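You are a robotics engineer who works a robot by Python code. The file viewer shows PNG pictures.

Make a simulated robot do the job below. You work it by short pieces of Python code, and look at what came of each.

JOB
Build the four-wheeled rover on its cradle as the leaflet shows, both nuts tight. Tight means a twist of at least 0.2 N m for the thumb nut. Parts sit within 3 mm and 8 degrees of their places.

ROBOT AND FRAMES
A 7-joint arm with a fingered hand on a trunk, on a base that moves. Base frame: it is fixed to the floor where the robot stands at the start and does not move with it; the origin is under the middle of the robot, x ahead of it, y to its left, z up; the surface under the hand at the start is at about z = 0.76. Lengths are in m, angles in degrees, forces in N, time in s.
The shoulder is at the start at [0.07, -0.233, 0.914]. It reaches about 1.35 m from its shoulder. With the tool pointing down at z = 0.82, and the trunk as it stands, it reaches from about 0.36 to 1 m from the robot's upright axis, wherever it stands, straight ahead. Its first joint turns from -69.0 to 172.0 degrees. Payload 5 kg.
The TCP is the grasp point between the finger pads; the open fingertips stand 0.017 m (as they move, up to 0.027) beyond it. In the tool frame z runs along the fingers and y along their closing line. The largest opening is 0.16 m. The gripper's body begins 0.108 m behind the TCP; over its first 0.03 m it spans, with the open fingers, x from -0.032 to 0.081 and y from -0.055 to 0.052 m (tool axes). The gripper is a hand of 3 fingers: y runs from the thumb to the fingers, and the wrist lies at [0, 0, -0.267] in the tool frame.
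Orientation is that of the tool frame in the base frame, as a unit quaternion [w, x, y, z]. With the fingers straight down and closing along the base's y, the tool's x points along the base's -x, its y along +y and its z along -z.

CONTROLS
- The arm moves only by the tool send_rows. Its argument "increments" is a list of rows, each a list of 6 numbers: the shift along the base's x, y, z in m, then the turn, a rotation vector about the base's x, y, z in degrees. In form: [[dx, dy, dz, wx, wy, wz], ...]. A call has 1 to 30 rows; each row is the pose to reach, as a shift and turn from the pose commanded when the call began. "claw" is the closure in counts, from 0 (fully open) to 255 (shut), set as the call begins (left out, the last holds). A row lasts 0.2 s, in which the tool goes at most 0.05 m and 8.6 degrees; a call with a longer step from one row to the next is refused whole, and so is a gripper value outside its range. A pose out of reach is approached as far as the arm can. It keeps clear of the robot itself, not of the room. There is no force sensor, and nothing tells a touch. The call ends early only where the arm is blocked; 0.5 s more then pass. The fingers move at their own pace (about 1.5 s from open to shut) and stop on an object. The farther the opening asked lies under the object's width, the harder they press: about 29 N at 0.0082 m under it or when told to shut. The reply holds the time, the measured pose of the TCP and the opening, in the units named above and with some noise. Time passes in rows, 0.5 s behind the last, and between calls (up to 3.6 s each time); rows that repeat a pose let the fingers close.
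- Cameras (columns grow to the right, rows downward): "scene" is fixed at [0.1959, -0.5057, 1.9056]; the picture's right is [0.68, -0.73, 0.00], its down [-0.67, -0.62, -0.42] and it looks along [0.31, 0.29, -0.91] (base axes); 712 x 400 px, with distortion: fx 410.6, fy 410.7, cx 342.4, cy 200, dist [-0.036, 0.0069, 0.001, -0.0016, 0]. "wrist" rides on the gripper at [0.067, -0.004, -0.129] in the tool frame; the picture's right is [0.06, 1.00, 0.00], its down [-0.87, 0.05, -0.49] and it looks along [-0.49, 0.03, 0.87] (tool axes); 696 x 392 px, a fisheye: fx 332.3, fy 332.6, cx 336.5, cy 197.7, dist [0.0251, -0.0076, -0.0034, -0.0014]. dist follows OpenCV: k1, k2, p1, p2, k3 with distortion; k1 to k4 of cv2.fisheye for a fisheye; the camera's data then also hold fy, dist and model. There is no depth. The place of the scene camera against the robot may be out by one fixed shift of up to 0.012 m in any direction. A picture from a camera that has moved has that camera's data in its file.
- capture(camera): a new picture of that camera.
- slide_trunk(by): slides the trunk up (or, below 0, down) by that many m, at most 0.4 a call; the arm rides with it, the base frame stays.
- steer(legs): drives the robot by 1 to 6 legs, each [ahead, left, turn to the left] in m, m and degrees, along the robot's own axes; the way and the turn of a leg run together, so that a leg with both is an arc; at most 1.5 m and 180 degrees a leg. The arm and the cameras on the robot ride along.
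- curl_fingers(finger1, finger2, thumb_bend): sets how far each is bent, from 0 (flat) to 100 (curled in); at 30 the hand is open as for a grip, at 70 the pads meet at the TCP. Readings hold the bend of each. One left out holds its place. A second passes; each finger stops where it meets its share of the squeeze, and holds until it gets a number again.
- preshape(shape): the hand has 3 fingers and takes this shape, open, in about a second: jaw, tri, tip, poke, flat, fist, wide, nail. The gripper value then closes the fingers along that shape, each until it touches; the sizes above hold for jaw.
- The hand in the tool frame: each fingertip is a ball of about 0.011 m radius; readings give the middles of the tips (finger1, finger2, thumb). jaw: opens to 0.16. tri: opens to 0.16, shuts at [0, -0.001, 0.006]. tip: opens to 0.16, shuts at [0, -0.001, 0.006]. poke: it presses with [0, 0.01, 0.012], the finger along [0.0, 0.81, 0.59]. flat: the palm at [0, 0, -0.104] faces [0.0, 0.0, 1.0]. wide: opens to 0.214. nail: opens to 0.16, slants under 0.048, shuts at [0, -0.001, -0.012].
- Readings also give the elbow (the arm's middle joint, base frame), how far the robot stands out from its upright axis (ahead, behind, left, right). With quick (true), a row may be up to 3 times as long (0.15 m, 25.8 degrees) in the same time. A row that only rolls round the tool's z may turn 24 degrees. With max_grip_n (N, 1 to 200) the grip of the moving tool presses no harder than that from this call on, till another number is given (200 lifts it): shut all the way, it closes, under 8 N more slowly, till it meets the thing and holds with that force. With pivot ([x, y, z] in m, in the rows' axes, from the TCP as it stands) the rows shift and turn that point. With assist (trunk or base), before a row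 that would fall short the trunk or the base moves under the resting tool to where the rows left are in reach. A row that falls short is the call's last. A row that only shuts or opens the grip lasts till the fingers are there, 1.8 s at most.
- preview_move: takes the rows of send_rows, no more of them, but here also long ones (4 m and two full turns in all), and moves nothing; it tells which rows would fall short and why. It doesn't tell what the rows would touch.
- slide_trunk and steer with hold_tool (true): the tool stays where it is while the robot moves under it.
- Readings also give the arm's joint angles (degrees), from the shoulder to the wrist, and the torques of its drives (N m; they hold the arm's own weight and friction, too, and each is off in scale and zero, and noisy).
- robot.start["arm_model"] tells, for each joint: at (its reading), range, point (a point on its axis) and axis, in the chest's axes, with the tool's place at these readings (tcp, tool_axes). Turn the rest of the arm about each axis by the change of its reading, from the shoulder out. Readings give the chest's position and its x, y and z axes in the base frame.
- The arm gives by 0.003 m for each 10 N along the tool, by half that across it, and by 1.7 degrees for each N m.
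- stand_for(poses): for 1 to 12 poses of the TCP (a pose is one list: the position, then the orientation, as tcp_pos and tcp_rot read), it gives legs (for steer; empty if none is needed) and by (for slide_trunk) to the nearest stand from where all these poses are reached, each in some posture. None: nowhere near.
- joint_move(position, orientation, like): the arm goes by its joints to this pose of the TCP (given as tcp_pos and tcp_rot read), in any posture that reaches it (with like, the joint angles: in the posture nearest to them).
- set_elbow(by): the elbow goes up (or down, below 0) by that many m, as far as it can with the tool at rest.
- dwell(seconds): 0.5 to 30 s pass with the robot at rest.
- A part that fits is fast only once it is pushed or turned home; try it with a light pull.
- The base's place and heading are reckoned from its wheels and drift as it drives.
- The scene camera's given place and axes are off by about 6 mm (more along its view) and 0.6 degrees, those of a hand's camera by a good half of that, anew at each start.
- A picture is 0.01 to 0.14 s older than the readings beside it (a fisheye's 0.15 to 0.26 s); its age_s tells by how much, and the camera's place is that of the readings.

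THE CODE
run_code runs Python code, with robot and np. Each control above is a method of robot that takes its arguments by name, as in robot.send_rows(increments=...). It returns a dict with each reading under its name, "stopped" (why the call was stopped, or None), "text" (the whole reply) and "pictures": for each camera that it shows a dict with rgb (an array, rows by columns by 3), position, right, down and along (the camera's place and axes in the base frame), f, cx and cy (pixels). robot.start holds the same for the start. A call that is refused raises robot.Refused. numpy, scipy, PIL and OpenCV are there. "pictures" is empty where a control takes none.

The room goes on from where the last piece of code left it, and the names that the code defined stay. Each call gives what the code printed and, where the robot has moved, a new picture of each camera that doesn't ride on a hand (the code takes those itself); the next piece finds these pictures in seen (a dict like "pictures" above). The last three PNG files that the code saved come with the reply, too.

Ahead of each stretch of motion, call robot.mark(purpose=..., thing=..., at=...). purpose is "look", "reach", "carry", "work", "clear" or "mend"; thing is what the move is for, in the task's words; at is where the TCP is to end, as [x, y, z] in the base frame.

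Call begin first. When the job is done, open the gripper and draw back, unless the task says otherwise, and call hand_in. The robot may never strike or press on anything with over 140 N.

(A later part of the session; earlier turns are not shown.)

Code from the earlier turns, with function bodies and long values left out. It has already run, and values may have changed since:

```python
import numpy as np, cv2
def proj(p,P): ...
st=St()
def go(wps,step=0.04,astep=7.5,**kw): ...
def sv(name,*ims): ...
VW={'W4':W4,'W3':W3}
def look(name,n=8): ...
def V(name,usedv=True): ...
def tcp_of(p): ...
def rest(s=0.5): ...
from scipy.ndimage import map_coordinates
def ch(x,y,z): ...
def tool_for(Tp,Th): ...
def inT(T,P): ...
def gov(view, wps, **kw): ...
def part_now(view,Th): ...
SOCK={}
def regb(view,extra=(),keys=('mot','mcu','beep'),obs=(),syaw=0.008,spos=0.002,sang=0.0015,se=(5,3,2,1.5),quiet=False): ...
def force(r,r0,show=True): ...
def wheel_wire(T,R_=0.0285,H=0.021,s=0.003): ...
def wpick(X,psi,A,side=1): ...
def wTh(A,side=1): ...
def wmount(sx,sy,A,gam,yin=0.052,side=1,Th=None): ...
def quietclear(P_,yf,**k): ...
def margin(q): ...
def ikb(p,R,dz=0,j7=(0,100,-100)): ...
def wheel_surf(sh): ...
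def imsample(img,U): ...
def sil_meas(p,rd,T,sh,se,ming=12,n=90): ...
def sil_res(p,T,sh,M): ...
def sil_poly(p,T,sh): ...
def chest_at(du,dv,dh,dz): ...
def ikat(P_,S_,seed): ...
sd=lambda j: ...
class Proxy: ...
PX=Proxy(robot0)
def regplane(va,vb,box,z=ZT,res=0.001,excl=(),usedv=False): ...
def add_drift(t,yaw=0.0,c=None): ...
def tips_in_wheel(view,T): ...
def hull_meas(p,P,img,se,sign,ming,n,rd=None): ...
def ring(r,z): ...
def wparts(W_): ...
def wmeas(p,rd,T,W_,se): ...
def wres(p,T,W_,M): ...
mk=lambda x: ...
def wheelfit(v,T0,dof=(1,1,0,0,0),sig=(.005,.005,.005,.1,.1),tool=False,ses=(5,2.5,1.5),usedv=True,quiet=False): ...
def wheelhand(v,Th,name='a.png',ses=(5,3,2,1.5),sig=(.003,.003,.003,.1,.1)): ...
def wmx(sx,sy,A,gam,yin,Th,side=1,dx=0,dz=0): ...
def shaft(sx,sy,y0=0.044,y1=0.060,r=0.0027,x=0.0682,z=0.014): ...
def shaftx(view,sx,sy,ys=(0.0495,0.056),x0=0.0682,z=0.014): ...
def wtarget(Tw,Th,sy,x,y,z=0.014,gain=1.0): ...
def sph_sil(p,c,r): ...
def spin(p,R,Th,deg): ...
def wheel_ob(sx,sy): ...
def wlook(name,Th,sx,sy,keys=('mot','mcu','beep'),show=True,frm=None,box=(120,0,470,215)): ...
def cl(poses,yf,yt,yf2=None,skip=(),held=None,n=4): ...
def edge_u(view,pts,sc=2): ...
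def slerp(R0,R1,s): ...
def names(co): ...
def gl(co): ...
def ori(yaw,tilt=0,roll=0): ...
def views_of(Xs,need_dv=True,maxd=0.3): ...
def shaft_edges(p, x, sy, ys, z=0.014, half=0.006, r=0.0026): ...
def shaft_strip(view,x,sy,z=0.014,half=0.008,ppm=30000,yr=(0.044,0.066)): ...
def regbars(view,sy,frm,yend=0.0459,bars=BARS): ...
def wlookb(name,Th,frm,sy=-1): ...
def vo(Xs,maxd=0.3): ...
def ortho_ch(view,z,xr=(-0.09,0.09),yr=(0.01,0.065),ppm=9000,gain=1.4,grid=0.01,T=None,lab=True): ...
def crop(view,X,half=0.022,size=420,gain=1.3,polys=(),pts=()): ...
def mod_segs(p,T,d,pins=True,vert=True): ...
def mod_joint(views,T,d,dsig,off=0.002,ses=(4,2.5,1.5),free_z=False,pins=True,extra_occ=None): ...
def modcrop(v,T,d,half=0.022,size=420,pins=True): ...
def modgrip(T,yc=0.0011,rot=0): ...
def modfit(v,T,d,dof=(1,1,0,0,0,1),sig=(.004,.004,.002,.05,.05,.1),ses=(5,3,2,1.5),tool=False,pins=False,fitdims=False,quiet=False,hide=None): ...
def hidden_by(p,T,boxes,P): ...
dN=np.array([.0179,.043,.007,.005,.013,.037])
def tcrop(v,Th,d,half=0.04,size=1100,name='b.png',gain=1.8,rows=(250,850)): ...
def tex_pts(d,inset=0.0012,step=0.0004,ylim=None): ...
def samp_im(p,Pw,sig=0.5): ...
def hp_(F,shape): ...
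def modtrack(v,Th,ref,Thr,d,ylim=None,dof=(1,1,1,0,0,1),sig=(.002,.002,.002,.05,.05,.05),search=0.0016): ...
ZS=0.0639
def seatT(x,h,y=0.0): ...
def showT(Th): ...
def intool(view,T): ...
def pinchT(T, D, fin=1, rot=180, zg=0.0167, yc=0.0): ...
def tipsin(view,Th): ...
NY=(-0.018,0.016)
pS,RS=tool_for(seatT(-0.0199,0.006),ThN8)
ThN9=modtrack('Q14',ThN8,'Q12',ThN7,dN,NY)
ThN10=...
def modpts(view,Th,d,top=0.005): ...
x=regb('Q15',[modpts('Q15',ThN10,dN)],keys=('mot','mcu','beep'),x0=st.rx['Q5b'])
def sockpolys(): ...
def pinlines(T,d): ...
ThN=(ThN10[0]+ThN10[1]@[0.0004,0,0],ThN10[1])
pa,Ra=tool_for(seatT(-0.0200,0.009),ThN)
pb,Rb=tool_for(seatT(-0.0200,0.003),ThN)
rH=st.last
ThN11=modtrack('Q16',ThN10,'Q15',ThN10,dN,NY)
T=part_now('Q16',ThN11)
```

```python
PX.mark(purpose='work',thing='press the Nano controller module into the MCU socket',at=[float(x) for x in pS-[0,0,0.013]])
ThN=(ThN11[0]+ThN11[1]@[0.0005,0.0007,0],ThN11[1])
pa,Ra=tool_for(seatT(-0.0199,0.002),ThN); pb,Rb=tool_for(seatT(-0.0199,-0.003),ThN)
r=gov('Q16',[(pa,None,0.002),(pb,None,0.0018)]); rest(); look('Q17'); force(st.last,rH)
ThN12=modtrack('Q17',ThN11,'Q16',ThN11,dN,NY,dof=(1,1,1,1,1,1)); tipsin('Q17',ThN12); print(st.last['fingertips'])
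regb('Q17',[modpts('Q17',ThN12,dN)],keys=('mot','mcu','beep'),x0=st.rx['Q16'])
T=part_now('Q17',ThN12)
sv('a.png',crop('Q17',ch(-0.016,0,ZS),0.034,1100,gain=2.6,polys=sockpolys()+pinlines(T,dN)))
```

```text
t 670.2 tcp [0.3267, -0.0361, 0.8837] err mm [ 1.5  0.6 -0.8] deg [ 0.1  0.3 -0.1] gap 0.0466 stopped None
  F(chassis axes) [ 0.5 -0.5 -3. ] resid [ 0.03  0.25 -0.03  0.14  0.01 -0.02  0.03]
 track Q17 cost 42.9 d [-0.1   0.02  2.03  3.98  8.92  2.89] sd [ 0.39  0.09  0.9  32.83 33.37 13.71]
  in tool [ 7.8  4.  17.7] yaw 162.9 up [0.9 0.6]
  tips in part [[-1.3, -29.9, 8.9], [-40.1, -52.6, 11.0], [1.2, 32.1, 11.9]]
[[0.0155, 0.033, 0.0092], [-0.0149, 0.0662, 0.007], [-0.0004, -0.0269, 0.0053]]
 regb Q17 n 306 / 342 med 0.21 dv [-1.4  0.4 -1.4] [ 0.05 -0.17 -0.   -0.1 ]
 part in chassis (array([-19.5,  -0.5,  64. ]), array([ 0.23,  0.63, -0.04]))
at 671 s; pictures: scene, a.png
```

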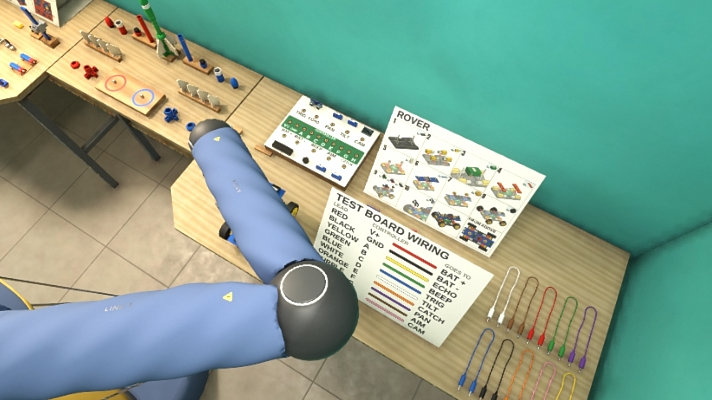

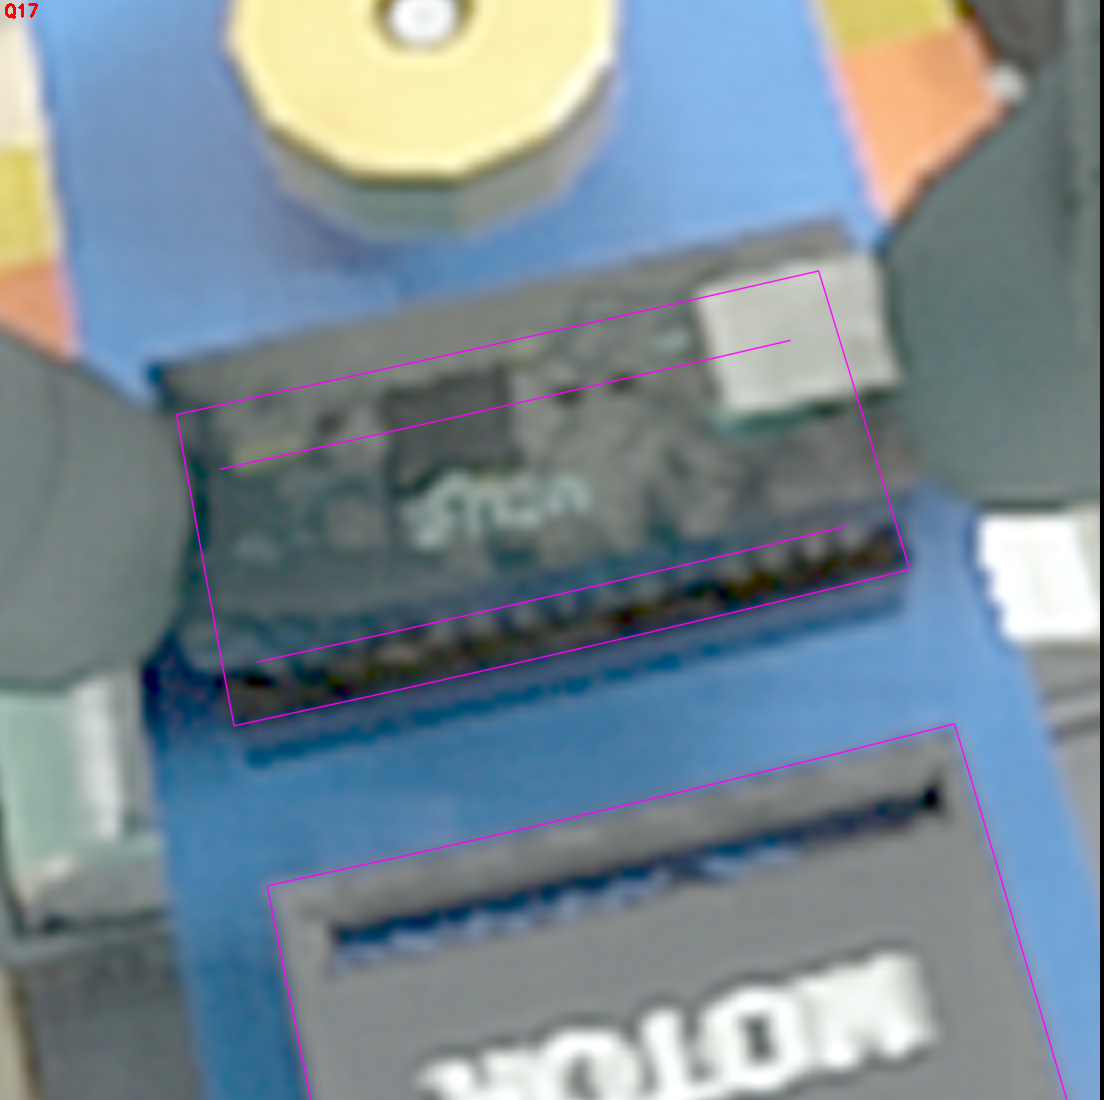

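```python
look('Q17b',n=24); st.dv['Q17b']=st.dv['Q17']; st.rx['Q17b']=st.rx['Q17']
def stretch(im,lo=2,hi=97):
    g=im.astype(np.float32); a,b=np.percentile(g,[lo,hi]); return np.clip((g-a)/(b-a)*255,0,255).astype(np.uint8)
def rawcrop(v,box,sc=10,mx=110):
    g=VW[v]['rgb'].astype(np.float32)[::-1,::-1]
    x0,y0,x1,y1=box; c=g[y0:y1,x0:x1]
    c=cv2.resize(c,None,fx=sc,fy=sc,interpolation=cv2.INTER_CUBIC)
    return np.clip(c/mx*255,0,255).astype(np.uint8)
box=(292,205,402,280)
sv('a.png',np.vstack([rawcrop('Q16',box,mx=80),rawcrop('Q17b',box,mx=80)]))
print(VW['Q17b']['rgb'].dtype)
```

```text
uint8
at 671 s; pictures: a.png
```

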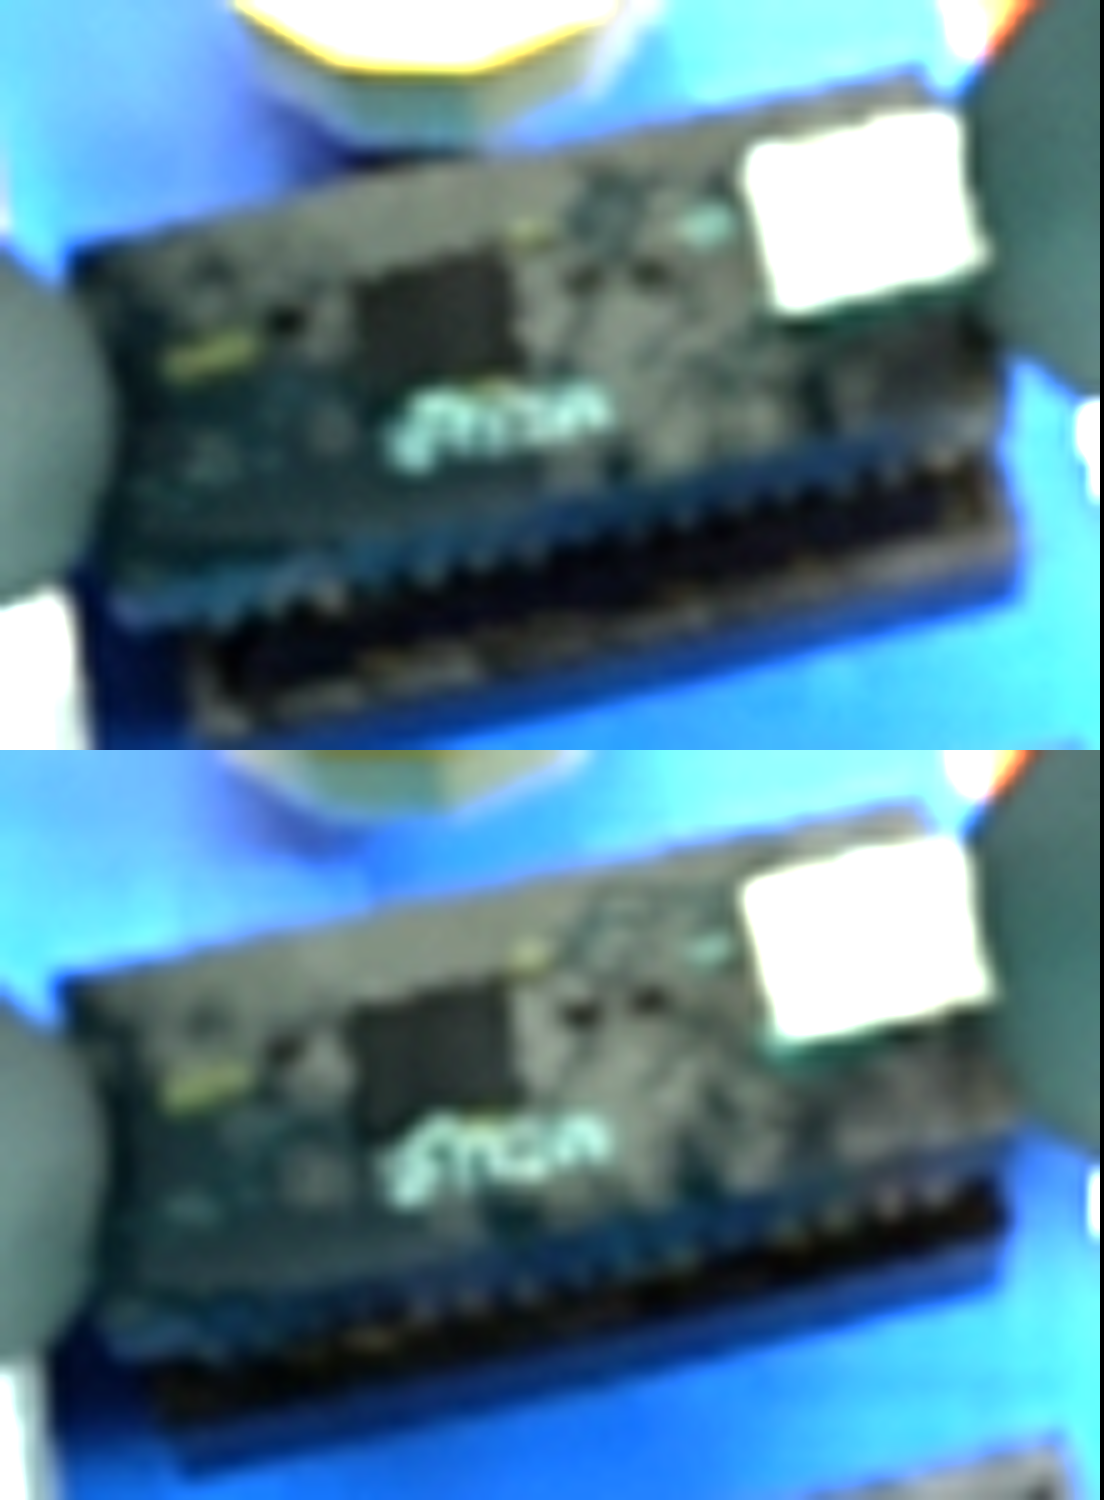

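```python
def samp(v,P):
    p=V(v); uv=proj(p,P); g=p['rgb'].astype(np.float32)
    return np.stack([map_coordinates(g[...,c],uv[:,::-1].T,order=3,mode='nearest') for c in range(3)],-1)
def prof(v,xs,z=ZS,ys=np.arange(-16.51,16.52,0.127)):
    for x in xs:
        P=np.array([ch(x/1000,y/1000,z) for y in ys]); F=samp(v,P); g=F.mean(1); g=g-cv2.GaussianBlur(g[None].astype(np.float32),(0,0),15)[0]
        best=None
        for per in np.arange(2.4,2.72,0.01):
            a=(g*np.exp(-2j*np.pi*ys/per)).mean()*2
            if best is None or abs(a)>abs(best[1]): best=(per,a)
        print(v,round(x,1),np.round(F.mean(0),0),'amp',round(abs(best[1]),2),'per',round(best[0],2),'y0',round(-np.angle(best[1])/2/np.pi*best[0],2))
prof('Q16',np.arange(-19,-4.9,0.5)); print()
prof('Q17b',np.arange(-17,-4.9,0.5))
```

```text
Q16 -19.0 [18. 25. 25.] amp 0.72 per 2.63 y0 1.29
Q16 -18.5 [17. 24. 26.] amp 0.78 per 2.63 y0 1.18
Q16 -18.0 [16. 24. 27.] amp 0.73 per 2.61 y0 1.2
Q16 -17.5 [13. 23. 28.] amp 0.44 per 2.63 y0 1.06
Q16 -17.0 [11. 21. 28.] amp 0.36 per 2.67 y0 0.53
Q16 -16.5 [10. 20. 27.] amp 0.7 per 2.67 y0 -0.02
Q16 -16.0 [ 9. 18. 24.] amp 2.17 per 2.66 y0 -0.22
Q16 -15.5 [ 8. 14. 19.] amp 3.7 per 2.65 y0 -0.27
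Q16 -15.0 [ 6. 10. 13.] amp 3.49 per 2.65 y0 -0.29
Q16 -14.5 [4. 6. 8.] amp 1.71 per 2.64 y0 -0.31
Q16 -14.0 [4. 4. 6.] amp 0.39 per 2.67 y0 -0.49
Q16 -13.5 [4. 4. 7.] amp 0.31 per 2.72 y0 -0.81
Q16 -13.0 [4. 5. 8.] amp 0.31 per 2.67 y0 -0.82
Q16 -12.5 [4. 5. 8.] amp 0.28 per 2.7 y0 -0.85
Q16 -12.0 [7. 7. 9.] amp 0.51 per 2.72 y0 -0.86
Q16 -11.5 [11. 12. 12.] amp 0.32 per 2.71 y0 -0.81
Q16 -11.0 [16. 17. 16.] amp 0.12 per 2.65 y0 -0.5
Q16 -10.5 [20. 21. 21.] amp 0.24 per 2.62 y0 -0.23
Q16 -10.0 [20. 23. 24.] amp 0.26 per 2.72 y0 0.64
Q16 -9.5 [17. 21. 27.] amp 0.21 per 2.72 y0 1.22
Q16 -9.0 [13. 20. 32.] amp 0.35 per 2.72 y0 -1.18
Q16 -8.5 [11. 21. 39.] amp 0.09 per 2.72 y0 -0.38
Q16 -8.0 [ 8. 22. 44.] amp 0.1 per 2.4 y0 0.83
Q16 -7.5 [ 6. 23. 50.] amp 0.2 per 2.66 y0 0.76
Q16 -7.0 [ 8. 30. 64.] amp 0.2 per 2.41 y0 -0.33
Q16 -6.5 [14. 42. 85.] amp 0.18 per 2.69 y0 -0.5
Q16 -6.0 [ 18.  52. 103.] amp 0.18 per 2.65 y0 -0.1
Q16 -5.5 [ 18.  55. 110.] amp 0.33 per 2.6 y0 0.47
Q16 -5.0 [ 18.  55. 112.] amp 0.33 per 2.59 y0 0.48

Q17b -17.0 [20. 27. 26.] amp 0.36 per 2.52 y0 0.93
Q17b -16.5 [20. 26. 26.] amp 0.28 per 2.72 y0 0.66
Q17b -16.0 [19. 25. 26.] amp 0.23 per 2.51 y0 -0.04
Q17b -15.5 [17. 24. 26.] amp 0.31 per 2.72 y0 -1.32
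Q17b -15.0 [14. 22. 25.] amp 0.25 per 2.7 y0 -1.05
Q17b -14.5 [10. 19. 24.] amp 0.26 per 2.6 y0 -0.77
Q17b -14.0 [ 8. 17. 23.] amp 0.23 per 2.72 y0 0.09
Q17b -13.5 [ 8. 16. 23.] amp 0.66 per 2.65 y0 0.2
Q17b -13.0 [ 8. 16. 22.] amp 1.72 per 2.62 y0 0.15
Q17b -12.5 [ 9. 15. 19.] amp 2.79 per 2.61 y0 0.15
Q17b -12.0 [ 9. 13. 15.] amp 2.59 per 2.62 y0 0.12
Q17b -11.5 [7. 9. 9.] amp 1.51 per 2.62 y0 0.15
Q17b -11.0 [5. 6. 5.] amp 0.55 per 2.63 y0 0.31
Q17b -10.5 [4. 5. 4.] amp 0.07 per 2.72 y0 -0.2
Q17b -10.0 [4. 5. 6.] amp 0.19 per 2.72 y0 -0.65
Q17b -9.5 [ 4.  7. 12.] amp 0.35 per 2.68 y0 -0.63
Q17b -9.0 [ 5. 11. 22.] amp 0.31 per 2.68 y0 -0.57
Q17b -8.5 [ 7. 15. 31.] amp 0.24 per 2.69 y0 -0.44
Q17b -8.0 [ 6. 17. 36.] amp 0.21 per 2.71 y0 -0.32
Q17b -7.5 [ 4. 17. 39.] amp 0.17 per 2.44 y0 0.91
Q17b -7.0 [ 4. 21. 47.] amp 0.11 per 2.46 y0 1.2
Q17b -6.5 [ 8. 30. 63.] amp 0.22 per 2.72 y0 1.11
Q17b -6.0 [12. 39. 79.] amp 0.31 per 2.61 y0 -1.29
Q17b -5.5 [12. 42. 87.] amp 0.27 per 2.57 y0 -1.03
Q17b -5.0 [12. 43. 90.] amp 0.32 per 2.53 y0 -1.02
at 671 s; pictures: none, as the robot has not moved
```

```python
C=st.CH[1]
r=go([(st.p+C@[-0.0012,-0.0002,0.0005],None)]); rest(); look('Q18',n=16); force(st.last,rH)
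ThN13=modtrack('Q18',ThN12,'Q17b',ThN12,dN,NY,dof=(1,1,1,1,1,1)); tipsin('Q18',ThN13)
regb('Q18',[modpts('Q18',ThN13,dN)],keys=('mot','mcu','beep'),x0=st.rx['Q17'])
T=part_now('Q18',ThN13)
prof('Q18',np.arange(-16,-7.9,0.5))
sv('a.png',np.vstack([rawcrop('Q17b',box,mx=80),rawcrop('Q18',box,mx=80)]))
```

```text
t 671.4 tcp [0.3271, -0.0372, 0.8854] err mm [ 3.  -0.   0.4] deg [0.1 0.3 0. ] gap 0.0474 stopped None
  F(chassis axes) [-0.8  0.8 -0.9] resid [-0.01 -0.46 -0.03  0.1  -0.02 -0.03  0.1 ]
 track Q18 cost 58.2 d [  1.32   1.71   1.08  14.99 -10.85  -2.29] sd [ 0.39  0.11  0.95 35.02 32.66 14.46]
  in tool [ 8.6  1.8 16.6] yaw 163.0 up [0.5 1.6]
  tips in part [[-3.2, -31.1, 8.6], [-41.3, -54.4, 11.2], [0.8, 32.0, 10.6]]
Traceback (most recent call last):
  File "code399", line 4, in <module>
    regb('Q18',[modpts('Q18',ThN13,dN)],keys=('mot','mcu','beep'),x0=st.rx['Q17'])
    ~~~~^^^^^^^^^^^^^^^^^^^^^^^^^^^^^^^^^^^^^^^^^^^^^^^^^^^^^^^^^^^^^^^^^^^^^^^^^^
  File "code398", line 2, in samp
    p=V(v); uv=proj(p,P); g=p['rgb'].astype(np.float32)
  File "code18", line 19, in V
    def V(name,usedv=True): return corr(VW[name],None,st.dv.get(name) if usedv else None)
                                        ~~^^^^^^
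TypeError: unhashable type: 'list'
at 672 s; pictures: scene
```

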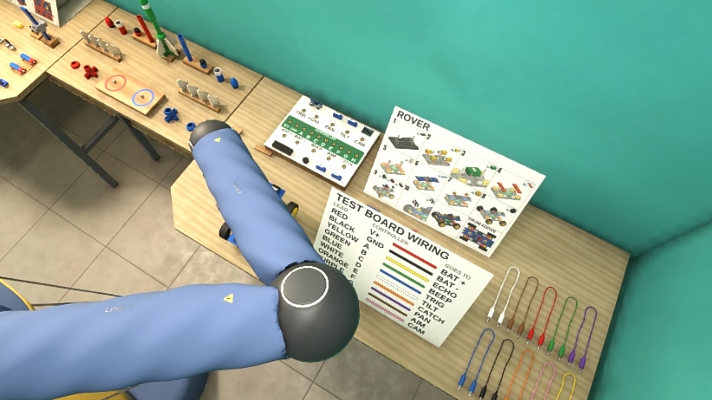

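```python
import linecache,re
sampV=samp
hits=[(k,''.join(v[2])) for k,v in linecache.cache.items() if len(v)>2 and k.startswith('code') and re.search(r'def (samp|prof|stretch|rawcrop|src|modpts|sockpolys|pinlines)\(|^(box|C)\s*=',''.join(v[2]),re.M)]
for k,s in hits:
    for m in re.finditer(r'^def (samp|prof|stretch|rawcrop|src|modpts|sockpolys|pinlines)\(.*\n(?:[ \t]+.*\n)*',s,re.M): print(k,m.group(0)[:400])
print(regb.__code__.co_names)
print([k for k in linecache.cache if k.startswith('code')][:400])
```

```text
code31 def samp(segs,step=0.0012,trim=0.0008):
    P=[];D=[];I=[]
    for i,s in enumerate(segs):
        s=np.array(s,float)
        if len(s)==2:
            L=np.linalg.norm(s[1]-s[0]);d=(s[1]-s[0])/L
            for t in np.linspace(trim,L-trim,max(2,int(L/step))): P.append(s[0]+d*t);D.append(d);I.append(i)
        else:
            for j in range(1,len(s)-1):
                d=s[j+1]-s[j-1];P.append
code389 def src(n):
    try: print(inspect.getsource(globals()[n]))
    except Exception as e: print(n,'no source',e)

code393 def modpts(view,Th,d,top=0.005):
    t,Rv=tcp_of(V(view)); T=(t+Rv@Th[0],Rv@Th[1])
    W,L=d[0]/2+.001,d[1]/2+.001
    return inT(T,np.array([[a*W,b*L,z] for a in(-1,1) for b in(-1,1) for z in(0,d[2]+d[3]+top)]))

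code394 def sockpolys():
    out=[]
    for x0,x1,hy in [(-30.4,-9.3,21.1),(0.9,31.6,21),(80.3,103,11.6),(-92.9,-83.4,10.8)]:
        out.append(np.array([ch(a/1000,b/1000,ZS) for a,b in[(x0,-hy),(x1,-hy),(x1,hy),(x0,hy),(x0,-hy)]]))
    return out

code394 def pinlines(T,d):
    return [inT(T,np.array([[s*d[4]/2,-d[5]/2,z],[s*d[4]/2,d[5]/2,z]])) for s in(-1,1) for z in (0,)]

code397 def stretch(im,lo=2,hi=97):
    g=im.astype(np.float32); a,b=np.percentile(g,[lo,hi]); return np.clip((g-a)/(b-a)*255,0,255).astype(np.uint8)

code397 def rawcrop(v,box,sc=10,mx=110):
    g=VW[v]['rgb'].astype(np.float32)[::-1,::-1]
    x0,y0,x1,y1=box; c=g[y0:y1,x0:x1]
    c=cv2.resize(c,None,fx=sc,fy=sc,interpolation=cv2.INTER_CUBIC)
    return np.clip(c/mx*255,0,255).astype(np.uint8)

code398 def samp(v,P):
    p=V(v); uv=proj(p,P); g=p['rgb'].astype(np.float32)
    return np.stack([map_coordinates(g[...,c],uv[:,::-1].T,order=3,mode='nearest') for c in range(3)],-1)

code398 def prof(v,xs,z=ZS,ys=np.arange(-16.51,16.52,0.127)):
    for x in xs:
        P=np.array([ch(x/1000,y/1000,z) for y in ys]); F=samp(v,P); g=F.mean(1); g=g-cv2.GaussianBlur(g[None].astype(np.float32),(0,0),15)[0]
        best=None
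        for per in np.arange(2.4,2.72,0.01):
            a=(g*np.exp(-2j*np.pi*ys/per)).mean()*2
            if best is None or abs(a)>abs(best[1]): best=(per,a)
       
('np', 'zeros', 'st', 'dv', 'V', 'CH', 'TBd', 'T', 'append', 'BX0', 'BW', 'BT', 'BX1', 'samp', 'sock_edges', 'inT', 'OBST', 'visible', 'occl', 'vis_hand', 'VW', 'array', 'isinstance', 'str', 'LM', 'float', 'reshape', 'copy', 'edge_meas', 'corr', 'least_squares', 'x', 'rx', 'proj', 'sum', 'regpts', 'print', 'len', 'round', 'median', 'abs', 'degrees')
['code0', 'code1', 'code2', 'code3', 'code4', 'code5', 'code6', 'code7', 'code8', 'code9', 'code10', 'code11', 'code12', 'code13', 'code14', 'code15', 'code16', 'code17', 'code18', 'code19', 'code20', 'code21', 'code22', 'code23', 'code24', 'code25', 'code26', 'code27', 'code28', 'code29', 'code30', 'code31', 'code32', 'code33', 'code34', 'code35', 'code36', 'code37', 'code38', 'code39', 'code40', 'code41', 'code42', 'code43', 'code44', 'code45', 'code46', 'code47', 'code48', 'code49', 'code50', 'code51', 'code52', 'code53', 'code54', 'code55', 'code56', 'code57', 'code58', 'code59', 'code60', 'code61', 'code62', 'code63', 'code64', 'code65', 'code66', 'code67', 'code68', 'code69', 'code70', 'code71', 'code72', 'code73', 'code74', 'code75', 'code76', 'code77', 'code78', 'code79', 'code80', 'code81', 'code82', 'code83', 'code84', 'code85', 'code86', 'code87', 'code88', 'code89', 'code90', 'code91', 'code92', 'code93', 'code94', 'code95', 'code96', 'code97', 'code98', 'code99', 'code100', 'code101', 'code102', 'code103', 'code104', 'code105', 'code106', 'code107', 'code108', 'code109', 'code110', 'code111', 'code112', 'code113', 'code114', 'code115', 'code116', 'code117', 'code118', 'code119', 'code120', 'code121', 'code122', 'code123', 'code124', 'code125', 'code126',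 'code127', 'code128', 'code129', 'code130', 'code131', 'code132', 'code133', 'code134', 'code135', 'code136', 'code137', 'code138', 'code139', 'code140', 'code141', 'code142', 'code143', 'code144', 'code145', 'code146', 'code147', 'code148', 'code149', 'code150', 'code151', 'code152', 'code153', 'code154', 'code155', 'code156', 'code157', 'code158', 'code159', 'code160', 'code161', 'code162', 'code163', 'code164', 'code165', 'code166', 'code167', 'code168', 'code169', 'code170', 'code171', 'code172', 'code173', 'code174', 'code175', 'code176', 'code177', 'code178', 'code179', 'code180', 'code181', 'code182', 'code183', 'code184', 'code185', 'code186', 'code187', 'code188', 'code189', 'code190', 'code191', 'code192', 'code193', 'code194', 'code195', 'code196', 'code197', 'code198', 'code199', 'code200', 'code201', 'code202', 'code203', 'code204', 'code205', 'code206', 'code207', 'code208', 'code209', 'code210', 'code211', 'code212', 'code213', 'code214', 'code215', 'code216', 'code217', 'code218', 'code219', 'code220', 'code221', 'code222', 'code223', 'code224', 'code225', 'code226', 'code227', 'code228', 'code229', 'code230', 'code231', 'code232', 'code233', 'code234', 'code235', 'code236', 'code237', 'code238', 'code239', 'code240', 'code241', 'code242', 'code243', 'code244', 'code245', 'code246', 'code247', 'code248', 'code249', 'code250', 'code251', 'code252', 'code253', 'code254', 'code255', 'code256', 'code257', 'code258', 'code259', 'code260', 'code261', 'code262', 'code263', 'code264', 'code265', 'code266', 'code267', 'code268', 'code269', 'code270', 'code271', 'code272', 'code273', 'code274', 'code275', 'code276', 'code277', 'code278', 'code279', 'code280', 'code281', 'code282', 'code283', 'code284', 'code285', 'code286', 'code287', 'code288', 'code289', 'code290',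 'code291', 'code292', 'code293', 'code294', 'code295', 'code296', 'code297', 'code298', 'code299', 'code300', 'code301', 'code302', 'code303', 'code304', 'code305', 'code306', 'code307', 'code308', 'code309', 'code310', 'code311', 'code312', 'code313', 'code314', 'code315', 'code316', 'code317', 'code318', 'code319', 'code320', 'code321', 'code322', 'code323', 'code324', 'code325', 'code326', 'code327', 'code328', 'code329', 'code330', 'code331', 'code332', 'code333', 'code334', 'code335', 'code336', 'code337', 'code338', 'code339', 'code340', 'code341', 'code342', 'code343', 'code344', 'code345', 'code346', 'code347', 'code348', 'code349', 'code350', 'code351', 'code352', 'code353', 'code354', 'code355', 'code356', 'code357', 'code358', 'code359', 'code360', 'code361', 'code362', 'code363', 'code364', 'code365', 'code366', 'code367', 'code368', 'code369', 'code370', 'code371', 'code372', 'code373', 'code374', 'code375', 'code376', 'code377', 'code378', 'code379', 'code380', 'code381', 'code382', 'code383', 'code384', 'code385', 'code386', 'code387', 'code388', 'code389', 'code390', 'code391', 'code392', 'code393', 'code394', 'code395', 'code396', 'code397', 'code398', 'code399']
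at 672 s; pictures: none, as the robot has not moved
```

```python
def defsrc(n,which=-1):
    out=[]
    for i in range(2000):
        v=linecache.cache.get('code%d'%i)
        if not v or len(v)<3: continue
        s=''.join(v[2])
        if not s.endswith('\n'): s+='\n'
        for m in re.finditer(r'^def %s\(.*\n(?:[ \t]+.*\n)*'%n,s,re.M): out.append(m.group(0))
    return out[which] if out else None
exec(defsrc('samp',0))
exec(defsrc('prof').replace('samp(v,P)','sampV(v,P)'))
import types,dis
used=set()
def gl(co):
    for ins in dis.get_instructions(co):
        if ins.opname=='LOAD_GLOBAL': used.add(ins.argval)
    for c in co.co_consts:
        if isinstance(c,types.CodeType): gl(c)
for n,f in list(globals().items()):
    if isinstance(f,types.FunctionType) and (f.__code__.co_filename.startswith('code') or f.__code__.co_filename=='<string>'): gl(f.__code__)
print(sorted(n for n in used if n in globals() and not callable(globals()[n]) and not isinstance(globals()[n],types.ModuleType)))
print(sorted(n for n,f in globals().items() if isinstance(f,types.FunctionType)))
regb('Q18',[modpts('Q18',ThN13,dN)],keys=('mot','mcu','beep'),x0=st.rx['Q17'])
T=part_now('Q18',ThN13)
prof('Q18',np.arange(-16,-7.9,0.5))
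print(VW['Q18']['rd']['fingertips'])
sv('a.png',np.vstack([rawcrop('Q17b',box,mx=80),rawcrop('Q18',box,mx=80)]))
```

```text
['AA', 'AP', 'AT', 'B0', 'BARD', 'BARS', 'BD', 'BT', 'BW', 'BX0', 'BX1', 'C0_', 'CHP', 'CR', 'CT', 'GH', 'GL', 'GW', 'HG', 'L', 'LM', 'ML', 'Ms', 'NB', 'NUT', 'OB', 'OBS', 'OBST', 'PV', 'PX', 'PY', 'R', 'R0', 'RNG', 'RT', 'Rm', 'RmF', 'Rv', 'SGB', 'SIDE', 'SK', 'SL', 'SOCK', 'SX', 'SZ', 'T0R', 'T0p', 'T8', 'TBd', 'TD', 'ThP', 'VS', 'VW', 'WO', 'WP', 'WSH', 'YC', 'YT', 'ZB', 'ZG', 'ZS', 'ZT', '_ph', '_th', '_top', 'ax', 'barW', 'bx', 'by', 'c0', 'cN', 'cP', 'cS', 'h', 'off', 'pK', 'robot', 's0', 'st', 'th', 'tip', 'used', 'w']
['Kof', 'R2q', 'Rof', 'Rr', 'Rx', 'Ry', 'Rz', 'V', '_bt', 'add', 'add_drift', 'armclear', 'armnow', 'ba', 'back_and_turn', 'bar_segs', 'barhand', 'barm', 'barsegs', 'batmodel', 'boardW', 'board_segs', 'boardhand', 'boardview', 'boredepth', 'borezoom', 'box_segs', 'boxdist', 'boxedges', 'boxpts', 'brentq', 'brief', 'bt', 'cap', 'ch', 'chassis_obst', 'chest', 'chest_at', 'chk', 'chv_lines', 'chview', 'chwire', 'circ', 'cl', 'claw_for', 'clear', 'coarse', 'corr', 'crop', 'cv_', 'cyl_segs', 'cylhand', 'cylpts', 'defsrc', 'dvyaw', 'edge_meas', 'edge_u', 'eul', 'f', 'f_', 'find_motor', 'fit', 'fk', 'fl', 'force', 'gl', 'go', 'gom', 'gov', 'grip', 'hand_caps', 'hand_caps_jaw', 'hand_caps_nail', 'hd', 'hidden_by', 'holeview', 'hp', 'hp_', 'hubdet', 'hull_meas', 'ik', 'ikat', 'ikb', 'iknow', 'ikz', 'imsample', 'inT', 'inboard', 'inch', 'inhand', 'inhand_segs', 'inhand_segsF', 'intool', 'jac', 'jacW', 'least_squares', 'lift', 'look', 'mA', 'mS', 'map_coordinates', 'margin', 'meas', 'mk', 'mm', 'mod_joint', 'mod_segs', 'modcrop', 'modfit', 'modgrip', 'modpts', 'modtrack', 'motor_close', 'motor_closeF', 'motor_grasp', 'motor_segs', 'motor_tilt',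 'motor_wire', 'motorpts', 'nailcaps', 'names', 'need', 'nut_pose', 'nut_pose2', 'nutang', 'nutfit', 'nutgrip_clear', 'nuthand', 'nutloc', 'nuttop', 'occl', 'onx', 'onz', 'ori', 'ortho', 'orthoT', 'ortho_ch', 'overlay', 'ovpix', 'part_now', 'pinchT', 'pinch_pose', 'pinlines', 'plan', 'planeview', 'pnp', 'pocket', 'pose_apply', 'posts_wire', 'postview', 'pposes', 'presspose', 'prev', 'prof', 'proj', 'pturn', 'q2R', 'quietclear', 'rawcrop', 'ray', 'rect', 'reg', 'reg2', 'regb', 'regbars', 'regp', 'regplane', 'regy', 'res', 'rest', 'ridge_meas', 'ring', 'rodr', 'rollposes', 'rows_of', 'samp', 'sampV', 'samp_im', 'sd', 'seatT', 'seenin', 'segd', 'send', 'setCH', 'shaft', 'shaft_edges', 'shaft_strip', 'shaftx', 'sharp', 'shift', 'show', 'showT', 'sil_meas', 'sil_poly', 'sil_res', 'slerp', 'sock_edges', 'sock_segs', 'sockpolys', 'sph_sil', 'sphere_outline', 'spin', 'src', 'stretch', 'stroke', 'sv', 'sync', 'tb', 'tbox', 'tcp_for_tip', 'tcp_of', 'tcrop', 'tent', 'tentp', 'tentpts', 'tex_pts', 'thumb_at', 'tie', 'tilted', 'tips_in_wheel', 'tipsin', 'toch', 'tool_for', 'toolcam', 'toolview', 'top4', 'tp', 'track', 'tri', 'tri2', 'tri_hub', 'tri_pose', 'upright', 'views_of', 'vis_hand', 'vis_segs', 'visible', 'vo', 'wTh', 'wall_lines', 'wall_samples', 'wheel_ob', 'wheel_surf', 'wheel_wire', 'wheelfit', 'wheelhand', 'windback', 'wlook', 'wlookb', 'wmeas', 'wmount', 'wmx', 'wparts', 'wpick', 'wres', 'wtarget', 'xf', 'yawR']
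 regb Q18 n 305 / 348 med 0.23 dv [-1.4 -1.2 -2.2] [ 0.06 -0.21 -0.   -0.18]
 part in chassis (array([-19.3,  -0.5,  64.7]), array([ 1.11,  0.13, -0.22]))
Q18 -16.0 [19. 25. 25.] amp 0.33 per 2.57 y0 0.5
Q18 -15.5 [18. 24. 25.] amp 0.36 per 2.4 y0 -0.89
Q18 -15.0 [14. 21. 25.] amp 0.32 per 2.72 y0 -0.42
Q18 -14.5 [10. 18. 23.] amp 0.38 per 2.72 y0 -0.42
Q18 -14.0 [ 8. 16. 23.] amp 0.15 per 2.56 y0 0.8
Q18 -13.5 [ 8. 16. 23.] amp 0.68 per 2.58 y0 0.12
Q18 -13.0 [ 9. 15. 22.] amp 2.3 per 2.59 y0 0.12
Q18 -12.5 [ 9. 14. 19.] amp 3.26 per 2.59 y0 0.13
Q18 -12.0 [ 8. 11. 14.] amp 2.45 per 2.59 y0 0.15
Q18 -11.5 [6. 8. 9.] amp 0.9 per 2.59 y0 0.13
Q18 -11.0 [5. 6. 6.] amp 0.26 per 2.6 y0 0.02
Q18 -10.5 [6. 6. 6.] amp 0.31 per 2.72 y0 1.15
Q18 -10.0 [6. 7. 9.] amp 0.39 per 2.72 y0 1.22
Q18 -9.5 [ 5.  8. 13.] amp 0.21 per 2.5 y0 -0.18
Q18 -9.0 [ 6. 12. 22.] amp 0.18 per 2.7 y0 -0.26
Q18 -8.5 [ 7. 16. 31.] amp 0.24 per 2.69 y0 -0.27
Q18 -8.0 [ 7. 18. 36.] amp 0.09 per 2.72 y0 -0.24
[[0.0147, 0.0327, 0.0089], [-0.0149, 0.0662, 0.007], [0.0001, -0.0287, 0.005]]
at 672 s; pictures: a.png
```

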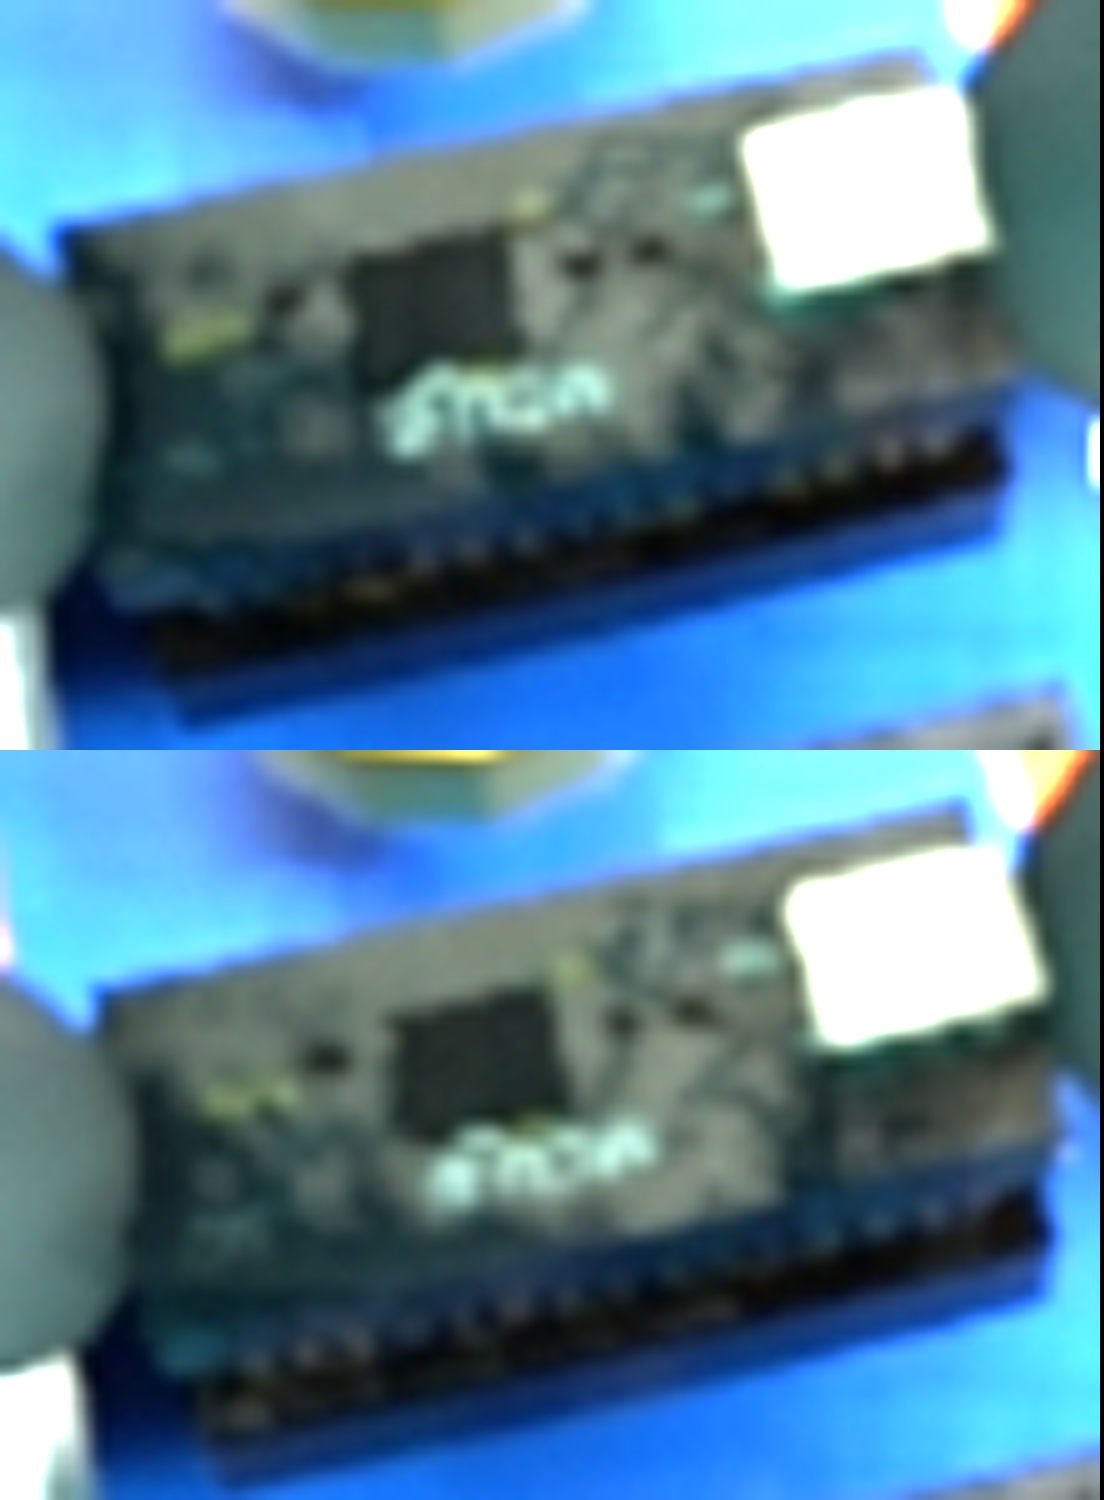

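```python
for n in ['presspose','thumb_at','tcp_for_tip','send','rest','grip','claw_for','regb']: print(defsrc(n))
def grep(pat,maxn=12,ctx=0):
    k=0
    for i in range(2000):
        v=linecache.cache.get('code%d'%i)
        if not v or len(v)<3: continue
        for l in v[2]:
            if re.search(pat,l):
                print(i,l.rstrip()[:260]); k+=1
                if k>=maxn: return
grep(r"purpose='(work|mend)'",40)
```

```text
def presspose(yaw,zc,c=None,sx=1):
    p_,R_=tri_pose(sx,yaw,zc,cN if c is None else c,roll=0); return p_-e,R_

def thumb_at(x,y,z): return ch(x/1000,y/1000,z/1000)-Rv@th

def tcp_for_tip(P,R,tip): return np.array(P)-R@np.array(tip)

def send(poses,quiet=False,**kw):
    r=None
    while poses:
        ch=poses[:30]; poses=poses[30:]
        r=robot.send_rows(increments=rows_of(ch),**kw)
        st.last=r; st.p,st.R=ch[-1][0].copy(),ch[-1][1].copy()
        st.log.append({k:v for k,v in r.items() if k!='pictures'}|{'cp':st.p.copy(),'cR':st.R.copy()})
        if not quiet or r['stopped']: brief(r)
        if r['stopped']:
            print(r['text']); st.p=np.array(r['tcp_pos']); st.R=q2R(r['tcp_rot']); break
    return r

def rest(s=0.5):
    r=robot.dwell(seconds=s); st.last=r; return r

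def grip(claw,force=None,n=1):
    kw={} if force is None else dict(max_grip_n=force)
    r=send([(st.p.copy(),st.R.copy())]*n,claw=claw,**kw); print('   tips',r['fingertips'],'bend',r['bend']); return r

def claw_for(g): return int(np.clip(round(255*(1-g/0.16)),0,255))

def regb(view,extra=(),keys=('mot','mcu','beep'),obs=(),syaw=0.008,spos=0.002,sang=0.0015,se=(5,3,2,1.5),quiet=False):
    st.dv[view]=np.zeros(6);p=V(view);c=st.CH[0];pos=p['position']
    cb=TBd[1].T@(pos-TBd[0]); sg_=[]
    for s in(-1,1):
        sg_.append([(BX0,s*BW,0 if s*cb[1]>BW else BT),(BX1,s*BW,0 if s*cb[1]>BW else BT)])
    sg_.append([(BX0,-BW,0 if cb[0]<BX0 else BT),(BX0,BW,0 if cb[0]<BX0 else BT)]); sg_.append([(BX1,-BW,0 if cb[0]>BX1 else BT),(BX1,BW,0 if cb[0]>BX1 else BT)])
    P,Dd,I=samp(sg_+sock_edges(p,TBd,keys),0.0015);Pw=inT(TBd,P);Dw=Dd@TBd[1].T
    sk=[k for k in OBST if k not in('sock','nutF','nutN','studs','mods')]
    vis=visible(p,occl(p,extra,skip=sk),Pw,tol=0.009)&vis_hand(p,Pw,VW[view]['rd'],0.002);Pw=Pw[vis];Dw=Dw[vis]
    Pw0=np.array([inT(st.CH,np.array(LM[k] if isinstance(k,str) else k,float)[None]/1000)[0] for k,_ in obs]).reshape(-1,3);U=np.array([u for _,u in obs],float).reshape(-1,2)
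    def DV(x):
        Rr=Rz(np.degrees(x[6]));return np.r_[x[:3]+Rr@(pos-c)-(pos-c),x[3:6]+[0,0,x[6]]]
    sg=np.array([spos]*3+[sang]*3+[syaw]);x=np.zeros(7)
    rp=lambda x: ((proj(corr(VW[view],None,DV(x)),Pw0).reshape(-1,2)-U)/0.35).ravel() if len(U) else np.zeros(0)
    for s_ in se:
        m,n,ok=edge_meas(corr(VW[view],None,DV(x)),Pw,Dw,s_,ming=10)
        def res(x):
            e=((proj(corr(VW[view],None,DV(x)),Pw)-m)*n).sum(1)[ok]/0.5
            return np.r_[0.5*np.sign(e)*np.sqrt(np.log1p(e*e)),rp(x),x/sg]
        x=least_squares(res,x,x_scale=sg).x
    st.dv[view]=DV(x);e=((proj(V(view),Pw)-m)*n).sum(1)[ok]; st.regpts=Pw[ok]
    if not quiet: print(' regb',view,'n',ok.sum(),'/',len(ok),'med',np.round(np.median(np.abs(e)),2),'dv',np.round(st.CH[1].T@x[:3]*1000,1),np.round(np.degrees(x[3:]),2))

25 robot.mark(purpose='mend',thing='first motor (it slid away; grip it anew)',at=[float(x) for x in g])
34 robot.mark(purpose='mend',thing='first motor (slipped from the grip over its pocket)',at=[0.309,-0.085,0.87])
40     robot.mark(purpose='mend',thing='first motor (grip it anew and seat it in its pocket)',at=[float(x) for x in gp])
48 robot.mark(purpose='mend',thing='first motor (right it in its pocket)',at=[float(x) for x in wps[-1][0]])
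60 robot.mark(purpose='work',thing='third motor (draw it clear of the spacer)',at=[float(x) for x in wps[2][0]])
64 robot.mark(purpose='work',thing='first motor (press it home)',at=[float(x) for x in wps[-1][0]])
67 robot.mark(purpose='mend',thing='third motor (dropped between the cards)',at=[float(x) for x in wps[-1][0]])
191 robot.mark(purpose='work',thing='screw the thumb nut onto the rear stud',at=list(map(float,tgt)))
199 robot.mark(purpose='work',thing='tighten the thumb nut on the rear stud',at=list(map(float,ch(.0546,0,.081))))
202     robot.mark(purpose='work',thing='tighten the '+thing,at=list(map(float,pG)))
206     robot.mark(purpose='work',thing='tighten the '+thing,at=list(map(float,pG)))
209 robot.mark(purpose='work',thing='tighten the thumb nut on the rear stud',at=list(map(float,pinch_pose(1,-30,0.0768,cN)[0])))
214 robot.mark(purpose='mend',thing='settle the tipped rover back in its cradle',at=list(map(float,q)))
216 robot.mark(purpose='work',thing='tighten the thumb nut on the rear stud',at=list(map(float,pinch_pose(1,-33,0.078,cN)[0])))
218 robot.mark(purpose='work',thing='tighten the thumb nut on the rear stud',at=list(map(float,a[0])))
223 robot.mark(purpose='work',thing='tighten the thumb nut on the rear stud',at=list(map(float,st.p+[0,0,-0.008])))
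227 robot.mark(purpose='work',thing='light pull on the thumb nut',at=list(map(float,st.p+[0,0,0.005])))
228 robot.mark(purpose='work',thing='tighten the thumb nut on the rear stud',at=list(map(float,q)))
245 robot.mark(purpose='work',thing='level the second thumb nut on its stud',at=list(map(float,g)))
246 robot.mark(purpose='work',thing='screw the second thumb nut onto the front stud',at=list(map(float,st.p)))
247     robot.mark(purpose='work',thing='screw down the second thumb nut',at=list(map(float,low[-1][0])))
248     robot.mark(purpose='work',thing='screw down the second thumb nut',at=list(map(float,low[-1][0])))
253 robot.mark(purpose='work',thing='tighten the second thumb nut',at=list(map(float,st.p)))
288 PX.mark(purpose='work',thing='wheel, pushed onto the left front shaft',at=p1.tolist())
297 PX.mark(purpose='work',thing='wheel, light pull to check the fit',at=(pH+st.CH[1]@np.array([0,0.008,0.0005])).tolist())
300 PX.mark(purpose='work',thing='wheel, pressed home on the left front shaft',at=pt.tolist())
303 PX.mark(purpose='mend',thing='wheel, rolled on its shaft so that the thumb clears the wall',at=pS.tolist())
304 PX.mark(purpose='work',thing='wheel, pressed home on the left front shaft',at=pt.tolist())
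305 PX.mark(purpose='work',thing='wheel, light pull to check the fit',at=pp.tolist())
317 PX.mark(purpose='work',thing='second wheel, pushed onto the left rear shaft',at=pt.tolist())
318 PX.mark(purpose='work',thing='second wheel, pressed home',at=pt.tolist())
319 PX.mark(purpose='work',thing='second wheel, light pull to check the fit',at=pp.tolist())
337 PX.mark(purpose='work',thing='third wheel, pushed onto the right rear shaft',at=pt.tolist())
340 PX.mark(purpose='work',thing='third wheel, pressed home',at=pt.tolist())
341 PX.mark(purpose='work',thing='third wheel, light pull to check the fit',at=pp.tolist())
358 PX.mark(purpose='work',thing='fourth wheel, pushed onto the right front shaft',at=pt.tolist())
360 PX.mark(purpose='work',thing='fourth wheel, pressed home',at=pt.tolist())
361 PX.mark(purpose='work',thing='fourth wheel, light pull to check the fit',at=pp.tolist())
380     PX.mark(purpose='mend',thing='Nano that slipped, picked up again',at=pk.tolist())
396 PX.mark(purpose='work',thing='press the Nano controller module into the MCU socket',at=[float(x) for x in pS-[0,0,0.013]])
at 672 s; pictures: none, as the robot has not moved
```

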